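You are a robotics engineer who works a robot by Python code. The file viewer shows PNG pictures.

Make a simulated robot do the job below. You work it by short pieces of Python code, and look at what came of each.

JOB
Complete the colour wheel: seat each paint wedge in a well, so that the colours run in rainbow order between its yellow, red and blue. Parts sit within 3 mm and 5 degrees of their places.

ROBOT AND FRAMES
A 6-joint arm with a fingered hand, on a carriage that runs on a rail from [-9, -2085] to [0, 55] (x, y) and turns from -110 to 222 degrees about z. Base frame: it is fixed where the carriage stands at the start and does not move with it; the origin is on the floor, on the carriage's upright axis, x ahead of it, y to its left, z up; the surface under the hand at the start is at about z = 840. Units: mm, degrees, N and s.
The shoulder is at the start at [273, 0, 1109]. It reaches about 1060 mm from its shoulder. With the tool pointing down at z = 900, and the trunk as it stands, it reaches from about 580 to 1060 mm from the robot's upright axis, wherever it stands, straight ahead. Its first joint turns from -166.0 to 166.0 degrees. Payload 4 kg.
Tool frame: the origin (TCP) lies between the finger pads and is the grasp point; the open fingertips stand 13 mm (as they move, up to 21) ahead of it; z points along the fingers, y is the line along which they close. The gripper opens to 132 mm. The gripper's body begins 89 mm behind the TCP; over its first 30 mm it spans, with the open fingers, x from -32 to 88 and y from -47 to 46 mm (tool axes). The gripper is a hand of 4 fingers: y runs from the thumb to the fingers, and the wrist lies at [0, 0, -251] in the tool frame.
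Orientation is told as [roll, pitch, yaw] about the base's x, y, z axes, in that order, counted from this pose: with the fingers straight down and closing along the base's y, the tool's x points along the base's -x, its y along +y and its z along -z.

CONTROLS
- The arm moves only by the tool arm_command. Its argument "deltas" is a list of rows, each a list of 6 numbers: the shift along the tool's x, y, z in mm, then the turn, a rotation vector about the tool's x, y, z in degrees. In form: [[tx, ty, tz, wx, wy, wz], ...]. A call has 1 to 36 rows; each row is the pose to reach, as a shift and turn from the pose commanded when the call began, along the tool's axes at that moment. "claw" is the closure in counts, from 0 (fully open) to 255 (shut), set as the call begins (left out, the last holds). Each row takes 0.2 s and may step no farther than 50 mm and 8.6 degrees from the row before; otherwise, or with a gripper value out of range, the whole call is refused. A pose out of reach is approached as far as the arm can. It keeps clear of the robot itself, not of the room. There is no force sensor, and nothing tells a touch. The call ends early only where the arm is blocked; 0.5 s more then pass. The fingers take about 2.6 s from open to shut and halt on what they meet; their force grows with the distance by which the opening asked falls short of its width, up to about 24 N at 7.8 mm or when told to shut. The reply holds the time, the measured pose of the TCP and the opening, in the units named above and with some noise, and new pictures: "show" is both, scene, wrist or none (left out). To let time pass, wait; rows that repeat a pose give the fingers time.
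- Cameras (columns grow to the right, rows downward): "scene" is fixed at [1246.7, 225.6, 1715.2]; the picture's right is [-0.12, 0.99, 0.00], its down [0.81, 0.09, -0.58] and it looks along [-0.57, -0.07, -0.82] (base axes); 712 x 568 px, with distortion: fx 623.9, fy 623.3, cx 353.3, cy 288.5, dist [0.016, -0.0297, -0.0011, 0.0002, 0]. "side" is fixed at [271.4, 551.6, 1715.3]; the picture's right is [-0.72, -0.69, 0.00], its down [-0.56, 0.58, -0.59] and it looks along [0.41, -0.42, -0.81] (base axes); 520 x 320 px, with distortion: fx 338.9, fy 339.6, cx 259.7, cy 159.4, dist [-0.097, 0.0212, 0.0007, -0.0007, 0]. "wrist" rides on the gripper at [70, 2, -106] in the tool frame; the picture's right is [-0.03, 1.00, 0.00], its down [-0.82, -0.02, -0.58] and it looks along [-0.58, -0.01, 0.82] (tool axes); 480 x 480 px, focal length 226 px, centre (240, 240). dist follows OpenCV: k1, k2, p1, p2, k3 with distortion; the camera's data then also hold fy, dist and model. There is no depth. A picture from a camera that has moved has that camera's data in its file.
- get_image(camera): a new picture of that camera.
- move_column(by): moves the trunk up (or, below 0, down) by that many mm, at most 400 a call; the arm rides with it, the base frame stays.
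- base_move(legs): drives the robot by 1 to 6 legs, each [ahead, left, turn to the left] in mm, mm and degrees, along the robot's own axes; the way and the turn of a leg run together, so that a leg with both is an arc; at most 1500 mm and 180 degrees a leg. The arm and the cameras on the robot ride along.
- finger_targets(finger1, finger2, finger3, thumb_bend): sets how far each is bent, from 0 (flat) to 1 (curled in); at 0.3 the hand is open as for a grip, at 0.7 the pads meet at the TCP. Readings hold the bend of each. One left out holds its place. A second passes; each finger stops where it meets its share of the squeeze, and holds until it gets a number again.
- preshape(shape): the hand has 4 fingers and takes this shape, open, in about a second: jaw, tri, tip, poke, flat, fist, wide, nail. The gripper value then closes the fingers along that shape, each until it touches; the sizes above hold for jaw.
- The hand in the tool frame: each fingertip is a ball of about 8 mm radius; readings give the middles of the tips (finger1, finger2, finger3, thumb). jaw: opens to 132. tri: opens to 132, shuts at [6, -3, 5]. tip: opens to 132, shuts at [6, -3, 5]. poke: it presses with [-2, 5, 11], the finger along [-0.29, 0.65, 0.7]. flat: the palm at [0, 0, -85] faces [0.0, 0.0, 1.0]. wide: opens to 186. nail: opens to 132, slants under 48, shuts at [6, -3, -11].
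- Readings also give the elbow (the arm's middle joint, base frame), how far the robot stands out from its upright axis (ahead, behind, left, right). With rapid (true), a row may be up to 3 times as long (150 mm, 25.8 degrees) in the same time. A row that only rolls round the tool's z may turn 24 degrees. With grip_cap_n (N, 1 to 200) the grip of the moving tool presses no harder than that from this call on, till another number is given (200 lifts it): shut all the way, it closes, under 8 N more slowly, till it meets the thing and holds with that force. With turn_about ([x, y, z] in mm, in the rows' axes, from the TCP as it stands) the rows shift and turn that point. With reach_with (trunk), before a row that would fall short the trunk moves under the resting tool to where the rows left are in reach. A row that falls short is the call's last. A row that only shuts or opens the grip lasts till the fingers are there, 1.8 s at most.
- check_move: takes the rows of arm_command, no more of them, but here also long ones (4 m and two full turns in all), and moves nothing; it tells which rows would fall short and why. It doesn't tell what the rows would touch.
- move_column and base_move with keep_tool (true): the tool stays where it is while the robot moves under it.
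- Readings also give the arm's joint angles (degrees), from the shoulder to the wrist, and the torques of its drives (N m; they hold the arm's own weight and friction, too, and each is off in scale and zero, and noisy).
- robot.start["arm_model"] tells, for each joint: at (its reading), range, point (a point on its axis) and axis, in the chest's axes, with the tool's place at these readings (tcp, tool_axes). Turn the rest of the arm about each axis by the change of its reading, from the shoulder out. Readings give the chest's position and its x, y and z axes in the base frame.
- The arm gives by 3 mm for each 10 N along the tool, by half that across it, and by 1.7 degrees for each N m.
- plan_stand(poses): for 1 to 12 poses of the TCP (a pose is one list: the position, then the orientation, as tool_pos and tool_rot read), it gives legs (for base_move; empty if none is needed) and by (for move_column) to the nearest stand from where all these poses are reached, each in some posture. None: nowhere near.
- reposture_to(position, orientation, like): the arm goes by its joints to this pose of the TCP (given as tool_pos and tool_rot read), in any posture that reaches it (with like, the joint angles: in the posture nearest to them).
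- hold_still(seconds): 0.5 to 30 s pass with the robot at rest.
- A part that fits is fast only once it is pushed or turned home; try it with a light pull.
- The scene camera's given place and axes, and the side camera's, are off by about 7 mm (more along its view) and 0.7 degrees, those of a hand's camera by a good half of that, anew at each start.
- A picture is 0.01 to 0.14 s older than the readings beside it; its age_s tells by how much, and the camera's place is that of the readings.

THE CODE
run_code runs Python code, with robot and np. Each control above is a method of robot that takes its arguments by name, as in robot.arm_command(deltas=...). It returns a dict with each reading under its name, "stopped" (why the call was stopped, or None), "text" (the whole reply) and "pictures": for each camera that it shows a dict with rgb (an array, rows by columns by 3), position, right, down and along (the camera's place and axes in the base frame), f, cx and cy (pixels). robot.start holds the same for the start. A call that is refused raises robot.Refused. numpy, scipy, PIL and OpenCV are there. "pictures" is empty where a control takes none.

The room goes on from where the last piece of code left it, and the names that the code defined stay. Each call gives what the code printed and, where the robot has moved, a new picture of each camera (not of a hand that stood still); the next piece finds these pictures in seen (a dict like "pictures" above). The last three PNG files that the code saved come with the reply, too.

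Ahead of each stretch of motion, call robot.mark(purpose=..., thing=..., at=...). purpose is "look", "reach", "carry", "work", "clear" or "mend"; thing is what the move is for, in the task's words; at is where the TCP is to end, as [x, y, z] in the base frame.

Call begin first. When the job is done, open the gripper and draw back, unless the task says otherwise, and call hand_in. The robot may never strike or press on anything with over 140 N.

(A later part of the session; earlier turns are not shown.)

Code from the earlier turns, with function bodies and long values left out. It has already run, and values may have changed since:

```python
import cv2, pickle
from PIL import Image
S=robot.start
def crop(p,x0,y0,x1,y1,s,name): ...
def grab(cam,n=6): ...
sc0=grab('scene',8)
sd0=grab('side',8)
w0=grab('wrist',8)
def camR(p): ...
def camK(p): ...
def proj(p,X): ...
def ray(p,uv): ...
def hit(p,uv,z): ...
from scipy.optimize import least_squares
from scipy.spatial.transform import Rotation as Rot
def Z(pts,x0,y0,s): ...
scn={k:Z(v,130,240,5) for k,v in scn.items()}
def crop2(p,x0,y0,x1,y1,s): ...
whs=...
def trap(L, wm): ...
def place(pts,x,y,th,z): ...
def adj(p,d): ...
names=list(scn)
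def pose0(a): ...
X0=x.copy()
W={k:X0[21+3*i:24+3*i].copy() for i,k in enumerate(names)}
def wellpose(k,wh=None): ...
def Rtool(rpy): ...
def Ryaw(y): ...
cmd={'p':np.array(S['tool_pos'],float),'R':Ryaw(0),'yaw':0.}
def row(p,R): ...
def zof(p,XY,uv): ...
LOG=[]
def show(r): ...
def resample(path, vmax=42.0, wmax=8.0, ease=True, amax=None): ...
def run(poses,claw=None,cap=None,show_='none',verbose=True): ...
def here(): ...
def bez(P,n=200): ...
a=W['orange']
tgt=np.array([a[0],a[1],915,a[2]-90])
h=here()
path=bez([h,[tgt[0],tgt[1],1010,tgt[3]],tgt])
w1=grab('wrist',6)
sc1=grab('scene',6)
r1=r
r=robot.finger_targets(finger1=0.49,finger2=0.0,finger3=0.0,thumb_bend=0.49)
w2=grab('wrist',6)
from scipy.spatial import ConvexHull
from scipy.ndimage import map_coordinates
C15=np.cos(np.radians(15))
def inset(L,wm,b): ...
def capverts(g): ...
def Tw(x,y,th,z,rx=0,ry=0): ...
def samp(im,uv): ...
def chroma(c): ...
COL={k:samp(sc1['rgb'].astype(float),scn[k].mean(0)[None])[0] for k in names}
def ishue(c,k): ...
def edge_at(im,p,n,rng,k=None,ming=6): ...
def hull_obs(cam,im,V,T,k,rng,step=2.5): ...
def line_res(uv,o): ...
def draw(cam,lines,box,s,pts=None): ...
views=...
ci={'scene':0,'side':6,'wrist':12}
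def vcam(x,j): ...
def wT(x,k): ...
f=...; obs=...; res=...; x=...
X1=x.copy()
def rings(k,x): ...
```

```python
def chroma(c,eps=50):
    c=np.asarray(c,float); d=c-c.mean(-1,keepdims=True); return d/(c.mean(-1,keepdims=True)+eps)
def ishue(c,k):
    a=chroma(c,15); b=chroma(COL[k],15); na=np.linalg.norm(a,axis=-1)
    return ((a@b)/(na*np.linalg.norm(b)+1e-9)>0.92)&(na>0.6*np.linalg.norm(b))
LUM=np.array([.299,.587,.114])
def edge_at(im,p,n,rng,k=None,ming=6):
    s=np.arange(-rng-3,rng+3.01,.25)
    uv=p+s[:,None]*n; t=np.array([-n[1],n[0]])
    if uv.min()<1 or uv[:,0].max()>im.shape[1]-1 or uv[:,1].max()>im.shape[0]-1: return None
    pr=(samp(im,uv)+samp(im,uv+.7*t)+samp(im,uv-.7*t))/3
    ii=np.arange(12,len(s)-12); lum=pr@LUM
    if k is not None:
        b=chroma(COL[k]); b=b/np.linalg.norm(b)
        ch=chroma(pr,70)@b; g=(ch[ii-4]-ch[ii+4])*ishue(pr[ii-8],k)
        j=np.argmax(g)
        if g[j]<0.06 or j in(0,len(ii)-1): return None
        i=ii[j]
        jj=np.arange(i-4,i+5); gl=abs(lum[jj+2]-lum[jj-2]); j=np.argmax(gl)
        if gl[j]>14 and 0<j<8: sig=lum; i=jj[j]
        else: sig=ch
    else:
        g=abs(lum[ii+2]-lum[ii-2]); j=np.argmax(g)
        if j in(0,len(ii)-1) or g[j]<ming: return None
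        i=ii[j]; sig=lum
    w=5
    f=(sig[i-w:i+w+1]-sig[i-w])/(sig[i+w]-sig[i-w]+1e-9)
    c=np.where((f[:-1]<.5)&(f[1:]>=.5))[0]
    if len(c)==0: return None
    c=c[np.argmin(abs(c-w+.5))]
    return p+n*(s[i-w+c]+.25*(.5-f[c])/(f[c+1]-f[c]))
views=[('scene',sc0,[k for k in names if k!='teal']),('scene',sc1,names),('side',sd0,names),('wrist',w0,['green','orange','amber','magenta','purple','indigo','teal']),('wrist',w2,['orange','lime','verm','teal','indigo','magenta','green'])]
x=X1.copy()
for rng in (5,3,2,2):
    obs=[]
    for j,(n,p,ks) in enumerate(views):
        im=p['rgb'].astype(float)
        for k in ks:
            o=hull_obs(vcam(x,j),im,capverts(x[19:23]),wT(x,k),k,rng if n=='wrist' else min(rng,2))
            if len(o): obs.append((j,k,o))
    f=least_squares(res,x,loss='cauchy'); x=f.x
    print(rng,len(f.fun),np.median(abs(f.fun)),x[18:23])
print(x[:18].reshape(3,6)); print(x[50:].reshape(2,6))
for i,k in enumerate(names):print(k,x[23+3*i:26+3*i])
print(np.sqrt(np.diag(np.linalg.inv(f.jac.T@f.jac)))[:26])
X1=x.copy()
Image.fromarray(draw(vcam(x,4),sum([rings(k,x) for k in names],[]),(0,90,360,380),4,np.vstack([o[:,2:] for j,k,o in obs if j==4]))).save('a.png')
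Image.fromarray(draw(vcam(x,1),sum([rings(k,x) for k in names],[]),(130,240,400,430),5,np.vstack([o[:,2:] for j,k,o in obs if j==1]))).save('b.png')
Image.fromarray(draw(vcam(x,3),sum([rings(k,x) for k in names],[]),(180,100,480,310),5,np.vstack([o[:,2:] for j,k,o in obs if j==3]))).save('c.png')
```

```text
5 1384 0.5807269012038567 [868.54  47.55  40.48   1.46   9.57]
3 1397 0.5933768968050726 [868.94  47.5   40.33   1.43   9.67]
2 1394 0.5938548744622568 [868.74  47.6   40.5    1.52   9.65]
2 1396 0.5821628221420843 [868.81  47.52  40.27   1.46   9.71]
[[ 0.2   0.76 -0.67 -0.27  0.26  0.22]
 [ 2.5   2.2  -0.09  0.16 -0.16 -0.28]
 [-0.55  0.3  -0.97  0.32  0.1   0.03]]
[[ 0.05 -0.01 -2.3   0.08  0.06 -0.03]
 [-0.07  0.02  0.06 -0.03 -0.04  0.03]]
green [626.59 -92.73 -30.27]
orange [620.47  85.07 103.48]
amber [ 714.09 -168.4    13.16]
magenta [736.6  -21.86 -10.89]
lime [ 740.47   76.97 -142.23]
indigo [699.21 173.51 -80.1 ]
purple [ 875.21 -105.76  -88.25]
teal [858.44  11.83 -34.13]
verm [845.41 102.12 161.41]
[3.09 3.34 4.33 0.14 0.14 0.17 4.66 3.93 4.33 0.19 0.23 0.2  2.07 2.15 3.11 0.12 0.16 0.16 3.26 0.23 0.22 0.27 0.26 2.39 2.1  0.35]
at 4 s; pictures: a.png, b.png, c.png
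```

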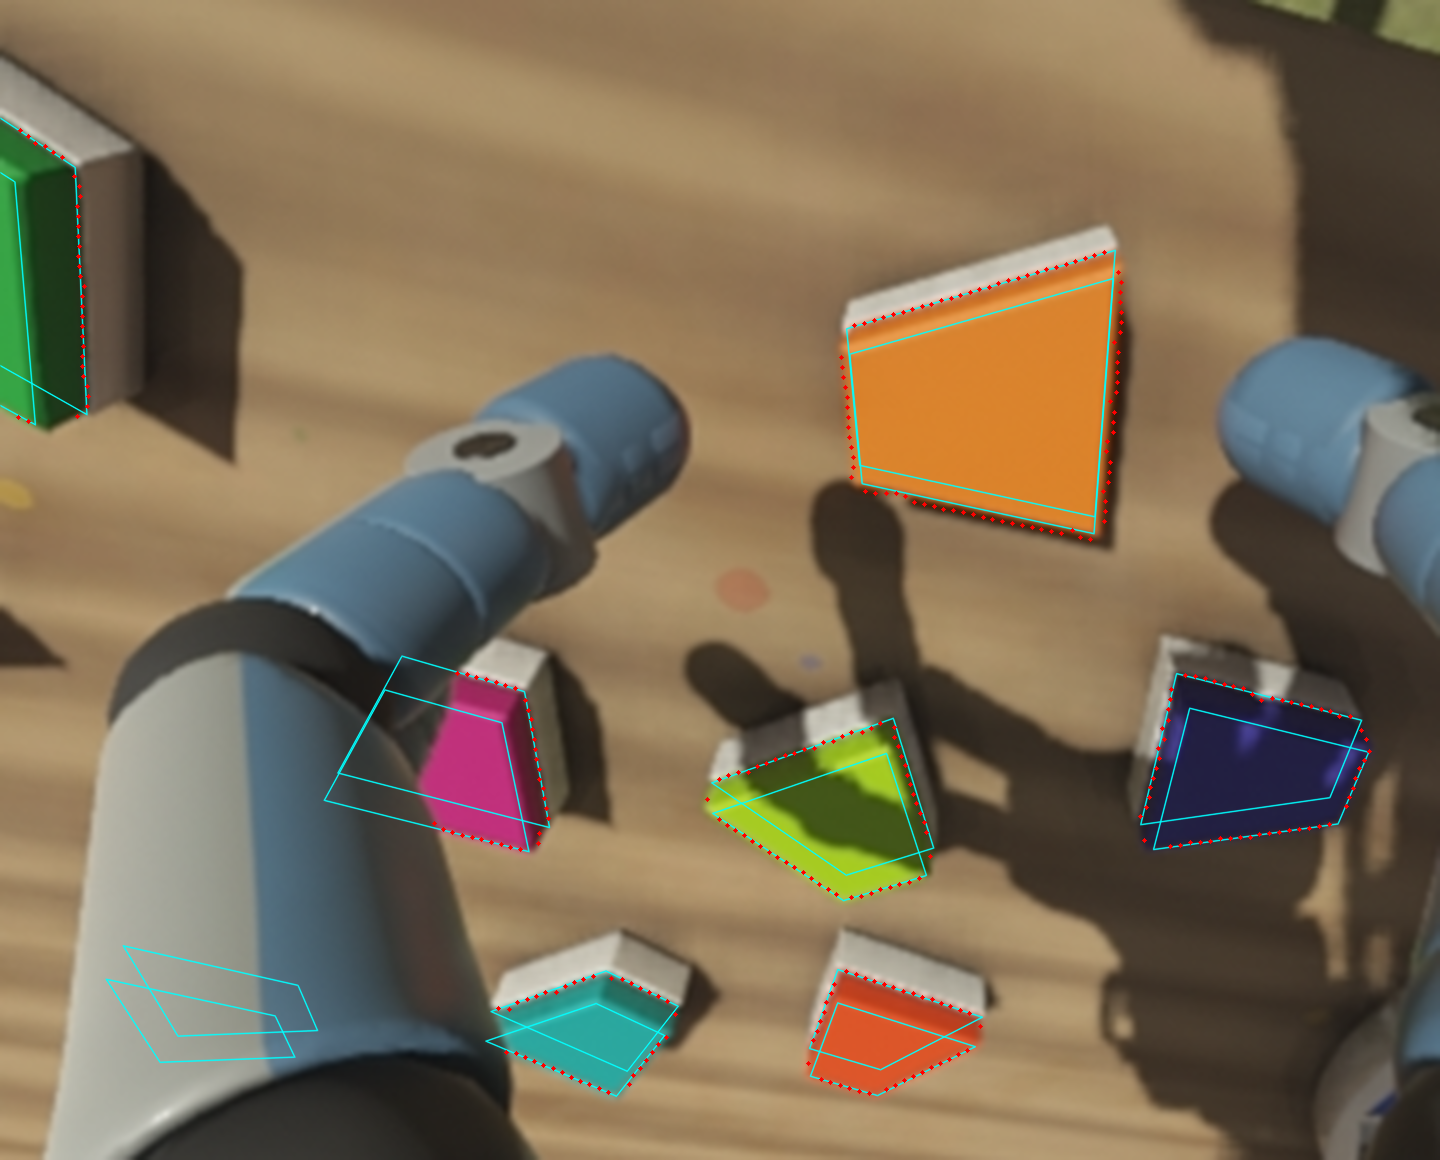

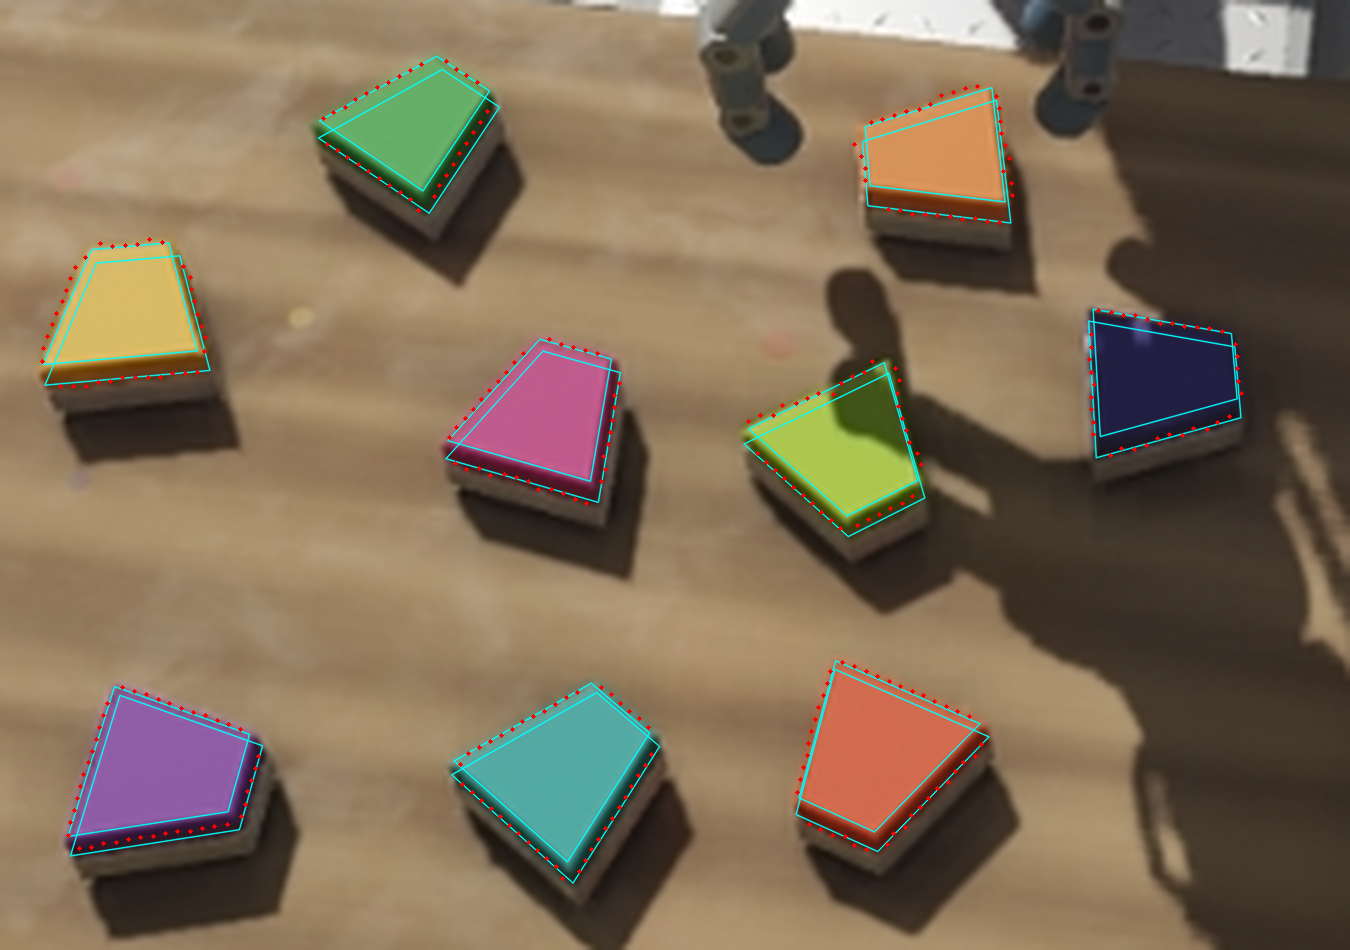

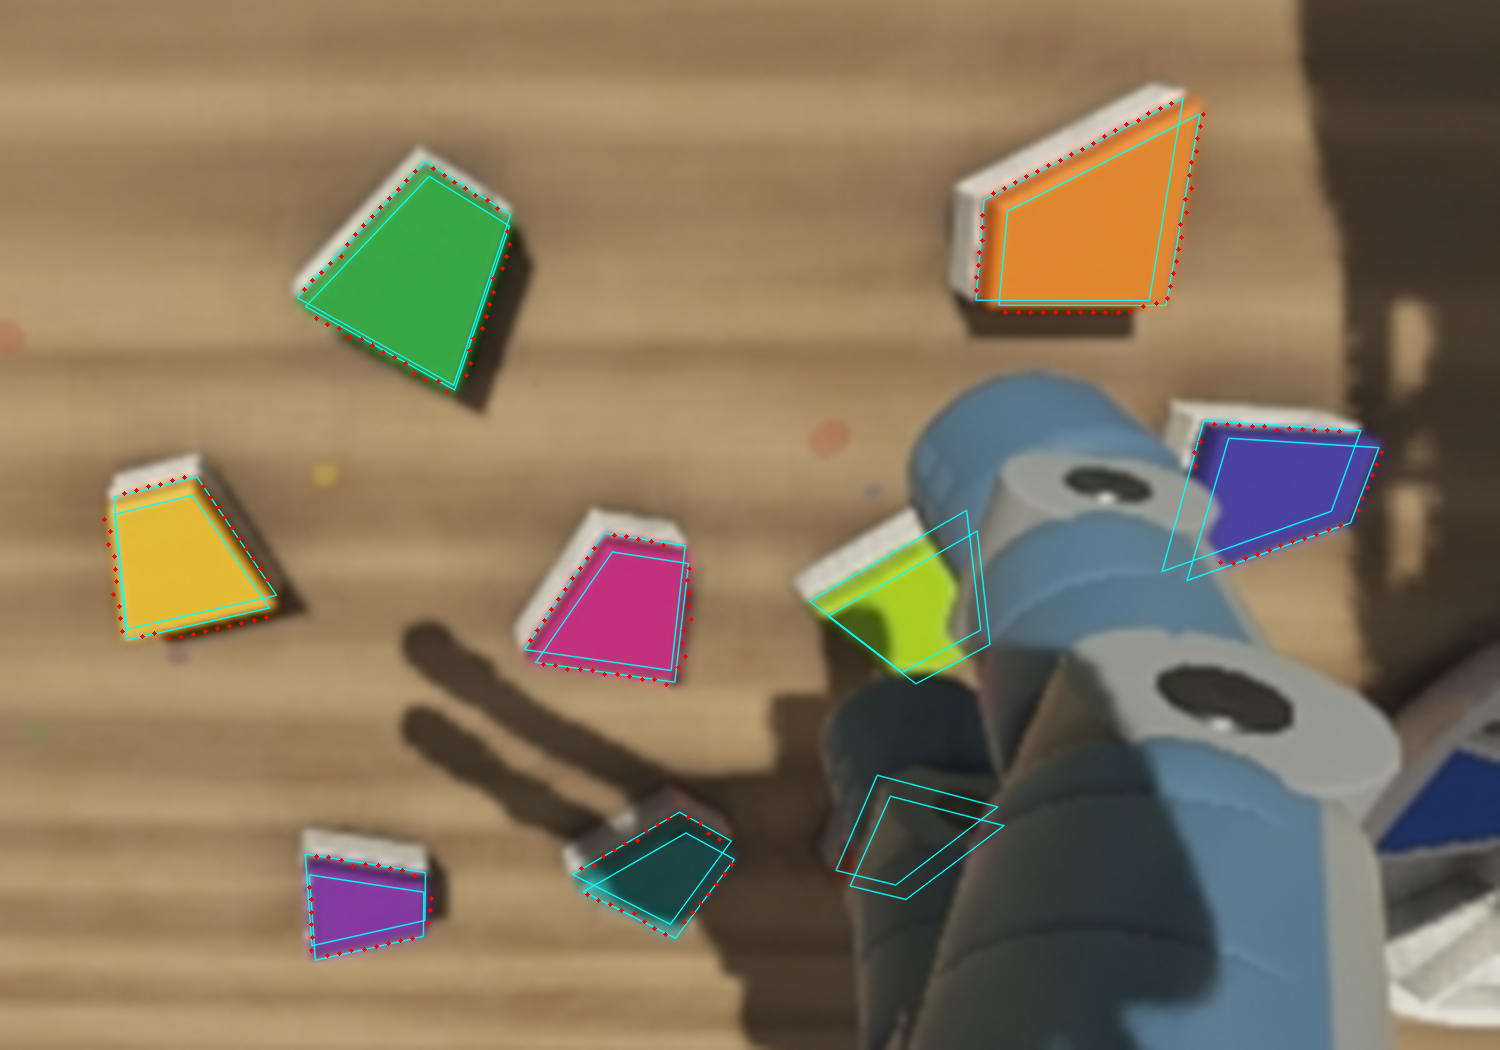

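```python
def tool_of(r): return Rtool(r['tool_rot']),np.array(r['tool_pos'],float)
r2=r
def ball(cam,C,rad=8):
    d=C-cam['position']; D=np.linalg.norm(d); d=d/D
    u=np.cross(d,[0,0,1.]); u/=np.linalg.norm(u); v=np.cross(d,u); t=np.linspace(0,2*np.pi,60)[:,None]
    return C-d*rad*rad/D+rad*np.sqrt(1-rad*rad/D/D)*(np.cos(t)*u+np.sin(t)*v)
ims=[]
for p,rr in ((w0,S),(w1,r1),(w2,r2)):
    R,t=tool_of(rr); print((p['position']-t)@R, (camR(p)@R).round(4).ravel())
    c=adj(p,X1[12:18]); tips=np.array(rr['fingertips'])@R.T+t
    ims.append(draw(c,[ball(c,q) for q in tips]+[ball(c,q,10.5) for q in tips],(40,160,440,290),4))
Image.fromarray(np.vstack(ims)).save('a.png')
R,t=tool_of(r1); tips=np.array(r1['fingertips'])@R.T+t; c=adj(sc1,X1[:6])
Image.fromarray(draw(c,[ball(c,q) for q in tips],(260,220,370,300),12)).save('b.png')
```

```text
[  69.3     0.72 -103.5 ] [-0.02  1.   -0.   -0.82 -0.02 -0.58 -0.58 -0.01  0.82]
[  70.75    1.03 -106.1 ] [-0.03  1.    0.   -0.82 -0.02 -0.58 -0.58 -0.02  0.82]
[  70.76    1.07 -106.13] [-0.03  1.    0.   -0.82 -0.02 -0.58 -0.58 -0.02  0.82]
at 4 s; pictures: a.png, b.png
```

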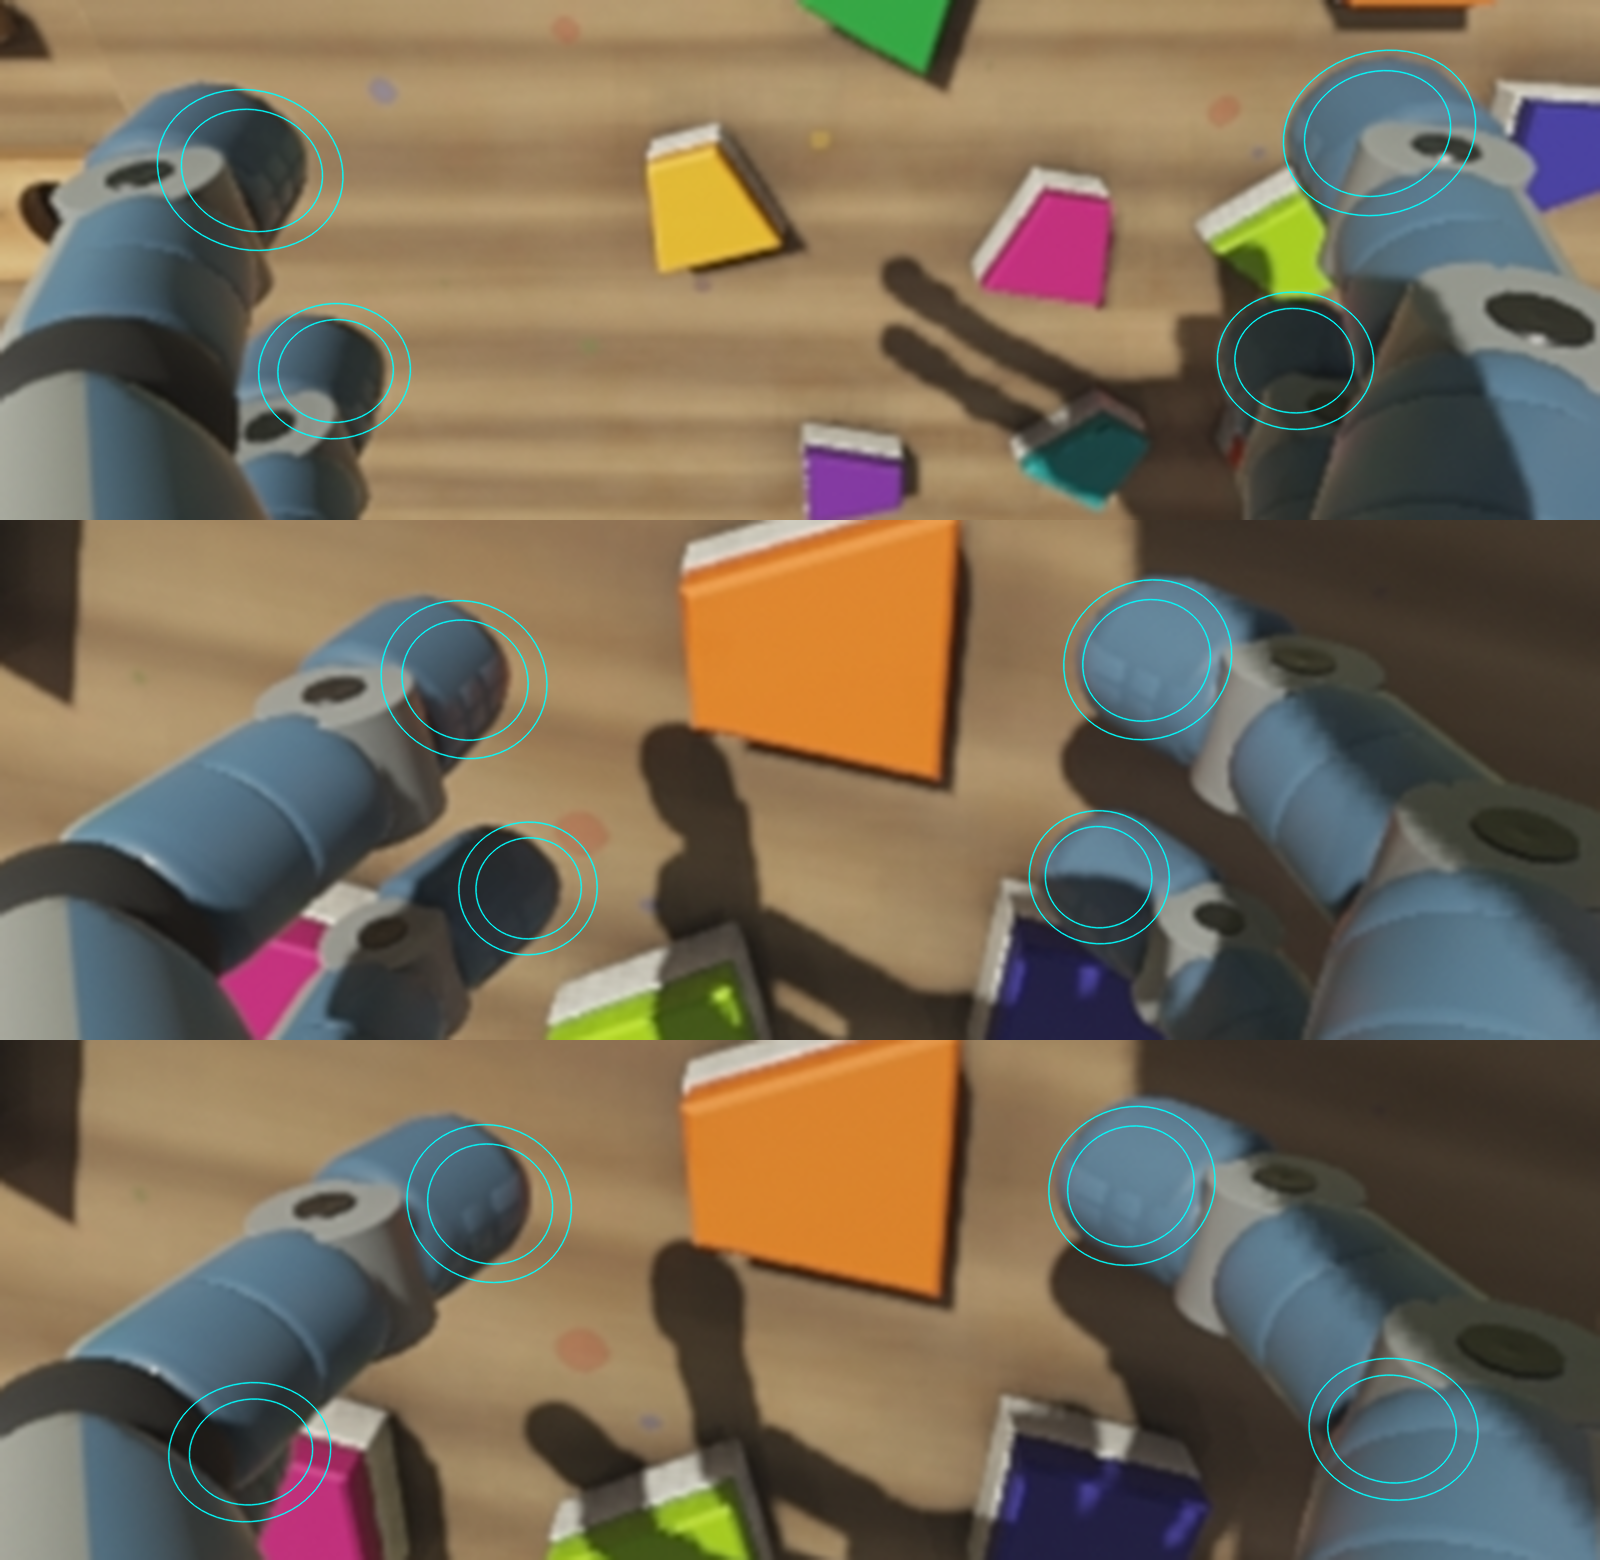

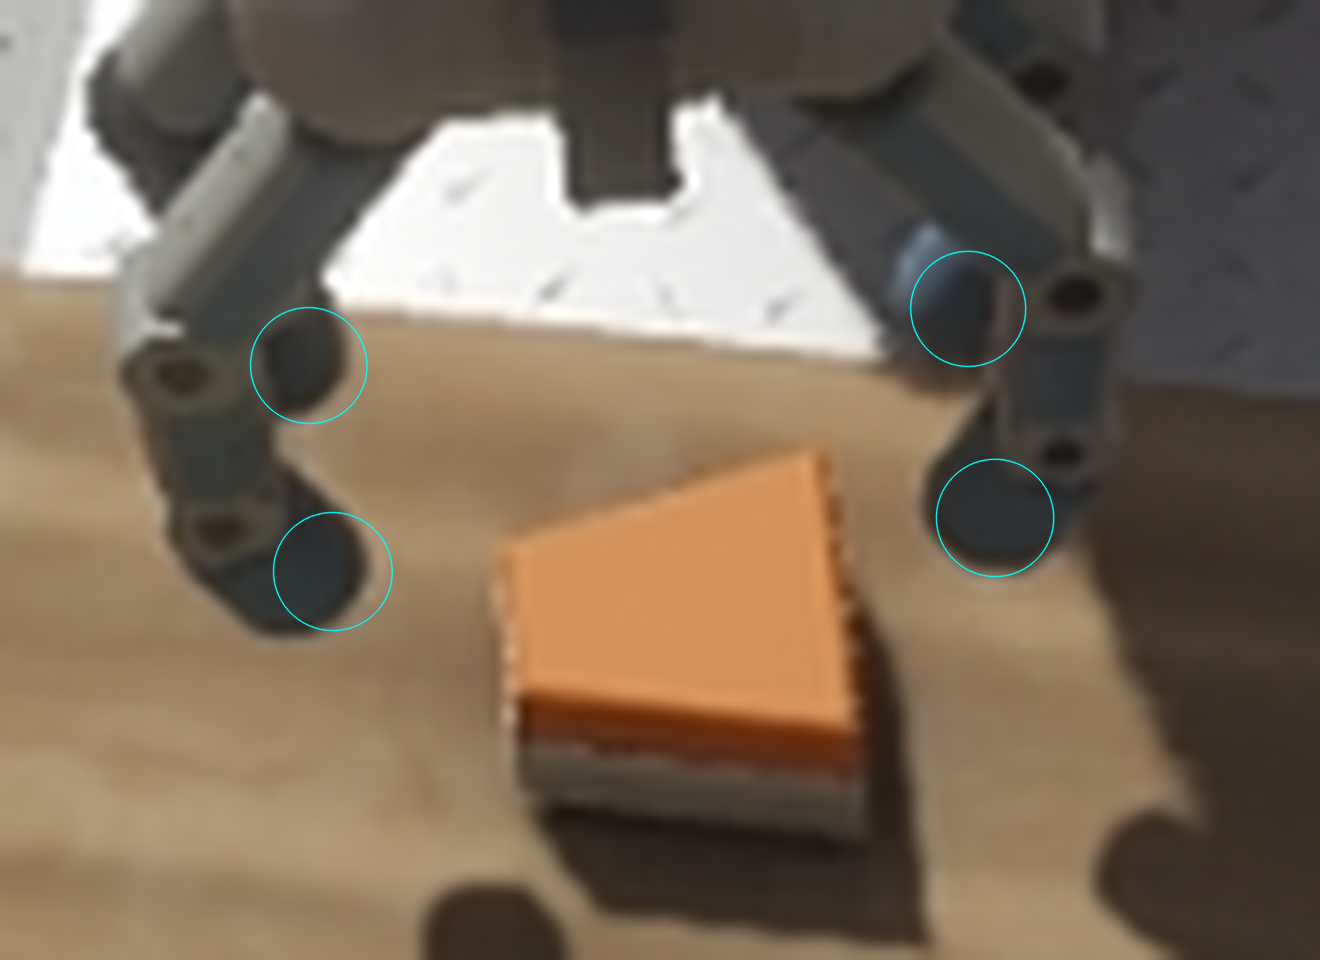

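```python
MOUNT=np.array([70.75,1.05,-106.1])
R,t=tool_of(S); w0=dict(w0); w0['position']=t+R@MOUNT
views[3]=('wrist',w0,views[3][2])
R,t=tool_of(r2); Pw=t+R@np.array([18,0,5.]); uvw=proj(adj(w2,X1[12:18]),Pw)[0]+[-3.3,-1.2]
R,t=tool_of(r1); Ps=t+R@np.array([0,0,5.]); uvs=proj(adj(sc1,X1[:6]),Ps)[0]+[-1.7,-0.4]
res_old=res
def res2(x):
    return np.r_[res_old(x),(proj(adj(w2,x[12:18]),Pw)[0]-uvw)/.6,(proj(adj(sc1,x[:6]),Ps)[0]-uvs)/.6]
x=X1.copy(); x[50:]=0
def rob(x):
    r=res2(x); n=len(r)-35
    r[:n]=np.sign(r[:n])*np.sqrt(np.log1p(r[:n]**2))*0.6
    return r
for rng in (3,2,2):
    obs=[]
    for j,(n,p,ks) in enumerate(views):
        im=p['rgb'].astype(float)
        for k in ks:
            o=hull_obs(vcam(x,j),im,capverts(x[19:23]),wT(x,k),k,rng if n=='wrist' else min(rng,2))
            if len(o): obs.append((j,k,o))
    f=least_squares(rob,x); x=f.x
    print(rng,len(f.fun),np.median(abs(f.fun)),x[18:23],f.fun[-4:])
print(x[:18].reshape(3,6)); print(x[50:].reshape(2,6))
for i,k in enumerate(names):print(k,x[23+3*i:26+3*i])
X2=x.copy()
W={k:X2[23+3*i:26+3*i].copy() for i,k in enumerate(names)}
G=X2[19:23].copy(); DW=X2[12:18].copy(); DS=X2[:6].copy(); DD=X2[6:12].copy(); ZT=X2[18]
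def fitwedge(p,k,init,rngs=(6,3,2),zsig=.5,tilt=0.01,dw=None):
    cam=adj(p,DW if dw is None else dw); im=p['rgb'].astype(float); V=capverts(G)
    q=np.r_[init,np.zeros(6-len(init))].astype(float); q0=q.copy()
    for rng in rngs:
        o=hull_obs(cam,im,V,Tw(*q),k,rng)
        def rs(q):
            T=Tw(*q); r=line_res(proj(cam,V@T[0].T+T[1]),o)/.4
            return np.r_[np.sign(r)*np.sqrt(np.log1p(r*r))*.6,(q[3]-q0[3])/zsig,(q[4:]-q0[4:])/tilt]
        f=least_squares(rs,q); q=f.x
    T=Tw(*q); e=line_res(proj(cam,V@T[0].T+T[1]),o)
    return q,o,np.median(abs(e))
print(fitwedge(w2,'orange',[*W['orange'],ZT])[::2]); print(fitwedge(w2,'orange',[*W['orange'],ZT],zsig=10)[::2])
```

```text
3 1397 0.3387570096581912 [868.56  47.55  40.47   1.49   9.51] [-0.12 -0.    0.65 -0.06]
2 1394 0.33155482140969894 [868.42  47.63  40.51   1.5    9.51] [-0.12  0.    0.76 -0.13]
2 1395 0.33587029806165114 [868.41  47.64  40.42   1.48   9.52] [-0.11 -0.    0.65 -0.09]
[[ 0.72 -0.2  -0.73 -0.17  0.17  0.19]
 [ 0.93  2.22 -1.09  0.22 -0.16 -0.24]
 [ 1.28  0.83  0.19  0.28  0.11  0.01]]
[[-0.02 -0.04  0.05  0.01  0.03 -0.01]
 [ 0.11  0.06 -0.05  0.01 -0.03  0.01]]
green [626.88 -90.36 -30.39]
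orange [621.05  87.28 103.44]
amber [ 714.4  -166.36   13.68]
magenta [736.9  -19.75 -10.87]
lime [ 740.8    79.04 -142.25]
indigo [699.72 175.64 -80.1 ]
purple [ 875.36 -103.8   -88.21]
teal [858.63  13.74 -34.3 ]
verm [845.66 104.06 161.13]
(array([620.8 ,  87.08, 103.45, 869.25,  -0.  ,  -0.  ]), np.float64(0.2876363106003205))
(array([620.17,  86.98, 103.41, 871.1 ,  -0.  ,  -0.  ]), np.float64(0.15016471414129065))
at 4 s; pictures: none, as the robot has not moved
```

```python
PIN=np.array([18,0,5.])
def tcp_for(pinch,yaw): return np.array(pinch,float)-Ryaw(yaw)@PIN
def offs(r):
    return np.r_[np.array(r['tool_pos'])-cmd['p'],(r['tool_rot'][2]-cmd['yaw']+180)%360-180]
print(offs(r2))
q=np.array([620.8,87.1,103.45]); yaw=q[2]-90
tg=np.r_[tcp_for([q[0],q[1],861.0],yaw),yaw]-offs(r2)
robot.mark(purpose='reach',thing='orange paint wedge',at=[float(v) for v in tg[:3]])
h=here()
r=run(resample(bez([h,[tg[0],tg[1],905,tg[3]],[tg[0],tg[1],890,tg[3]],tg]),vmax=16))
print(offs(r)); r3=r
w3=grab('wrist',4)
qq,o,e=fitwedge(w3,'orange',[*q,868.5]); print(qq,e)
qq2,o2,e=fitwedge(w3,'orange',[*q,868.5],zsig=10); print(qq2,e)
def rings2(q): T=Tw(*q); V=capverts(G)@T[0].T+T[1]; return [V[:4],V[8:]]
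R,t=tool_of(r); c=adj(w3,DW); tips=np.array(r['fingertips'])@R.T+t; print(tips)
Image.fromarray(draw(c,rings2(qq2)+[ball(c,t_) for t_ in tips],(110,110,370,300),5,o2[:,2:])).save('a.png')
```

```text
[ 1.15 -1.26 -1.3  -0.06]
t 6.1 pos [637.2, 92.0, 866.0] rot [-0.1, -0.1, 13.8] open 65.0 stopped None
  tips [[17.6, 43.3, 5.8], [-17.8, 104.0, -14.1], [-18.1, -103.3, -14.4], [18.0, -36.9, 5.0]] bend [0.49, 0.0, 0.0, 0.43] q [-14.2, 27.5, 0.0, 136.1, -0.3, 16.3, -89.2]
[ 0.04 -0.55 -1.3   0.29]
numpy/_core/fromnumeric.py:3860: RuntimeWarning: Mean of empty slice.
  return _methods._mean(a, axis=axis, dtype=dtype,
numpy/_core/_methods.py:144: RuntimeWarning: invalid value encountered in scalar divide
  ret = ret.dtype.type(ret / rcount)
[620.8   87.1  103.45 868.5    0.     0.  ] nan
[620.8   87.1  103.45 868.5    0.     0.  ] nan
[[609.79 129.84 860.09]
 [629.65 197.26 879.95]
 [679.39  -3.98 880.61]
 [628.53  51.87 861.03]]
at 6 s; pictures: scene, wrist, side, a.png
```

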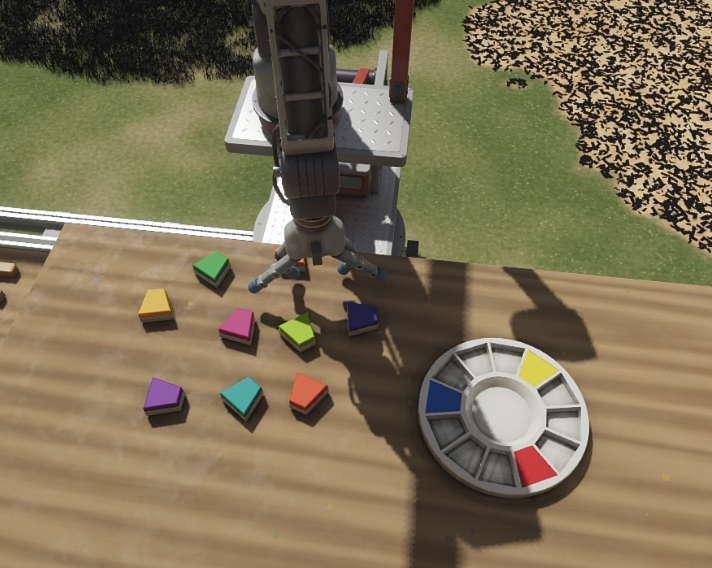

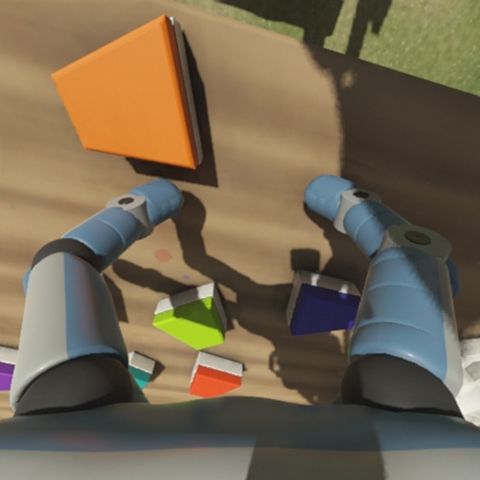

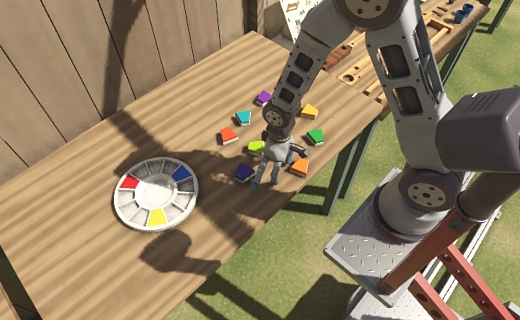

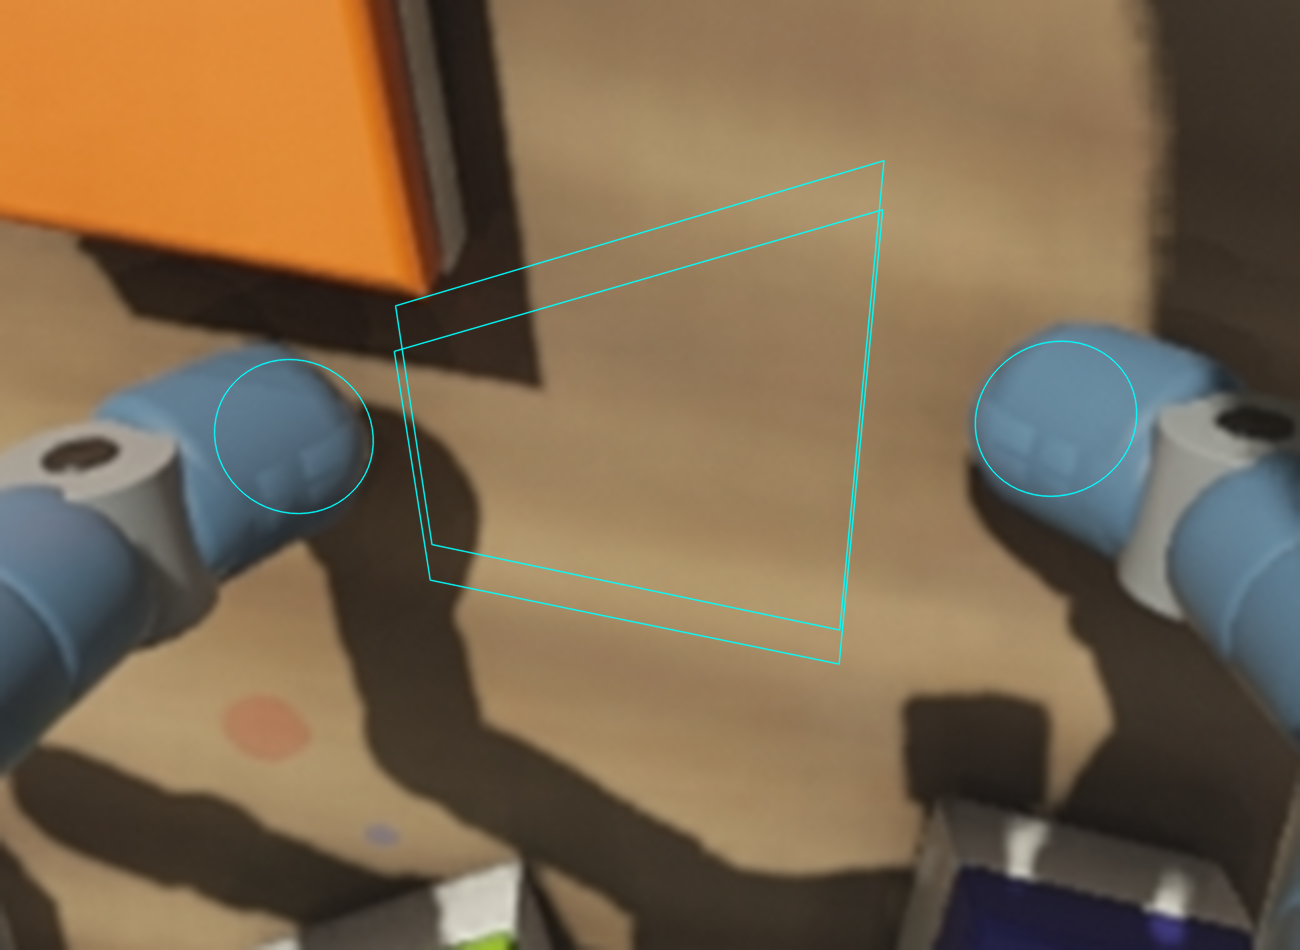

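```python
print(r3['text'])
c=adj(w3,DW)
a=hit(c,[(86,150),(196,168),(168,16),(52,75)],868); p0=pose0(a); print(p0,np.linalg.norm(a-np.roll(a,-1,0),axis=1))
qq,o,e=fitwedge(w3,'orange',[*p0,868.5],rngs=(8,4,2,2)); print(qq,e)
qq2,o2,e=fitwedge(w3,'orange',[*p0,868.5],zsig=10,rngs=(8,4,2,2)); print(qq2,e)
print('table edge',hit(c,[(215,18),(300,41),(400,70)],842))
sc3=grab('scene',4); sd3=grab('side',4)
Image.fromarray(draw(c,rings2(qq2)+sum([rings2([*W[k],ZT]) for k in names if k!='orange'],[]),(0,0,400,400),3,o2[:,2:])).save('a.png')
Image.fromarray(draw(adj(sc3,DS),rings2(qq2)+sum([rings2([*W[k],ZT]) for k in names if k!='orange'],[]),(130,220,400,430),5)).save('b.png')
Image.fromarray(np.vstack([np.hstack([crop2(p,40,150,200,280,4),crop2(p,290,150,450,280,4)]) for p in (w1,w2,w3)])).save('c.png')
```

```text
time: 6.1
tool_pos: [637.2, 92.0, 866.0]
tool_rot: [-0.1, -0.1, 13.8]
opening: 65.0
shape: fingers
bend: [0.49, 0.0, 0.0, 0.43]
fingertips: [[17.6, 43.3, 5.8], [-17.8, 104.0, -14.1], [-18.1, -103.3, -14.4], [18.0, -36.9, 5.0]]
joint angles: [-14.2, 27.5, 0.0, 136.1, -0.3, 16.3, -89.2]
joint torques: [1.09, -17.26, 0.47, -4.66, 0.21, -0.14, 0.05]
elbow: [497.9, 56.4, 1466.5]
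joints allow a turn about the tool's z of: [260.0, -80.0]
trunk travel left (down, up): [-425.0, 203.0]
robot x, y, heading: [0.2, 1.8, -0.2]
stands out: [693.0, 300.0, 285.0, 2316.0]
chest position: [272.9, 1.1, 1108.8]
chest axes: [[1.0, 0.0, 0.0], [0.0, 1.0, 0.0], [0.0, 0.0, 1.0]]
[np.float64(590.0967320973197), np.float64(35.64336012472651), np.float64(107.09685219042956)] [48.   50.22 48.46 26.63]
[590.52  34.49 106.56 867.47   0.     0.  ] 0.28813835871178217
[590.5   34.46 106.6  867.38   0.     0.  ] 0.2634289889204756
table edge [[552.82  63.15 842.  ]
 [552.12 100.05 842.  ]
 [551.85 148.26 842.  ]]
at 6 s; pictures: a.png, b.png, c.png
```

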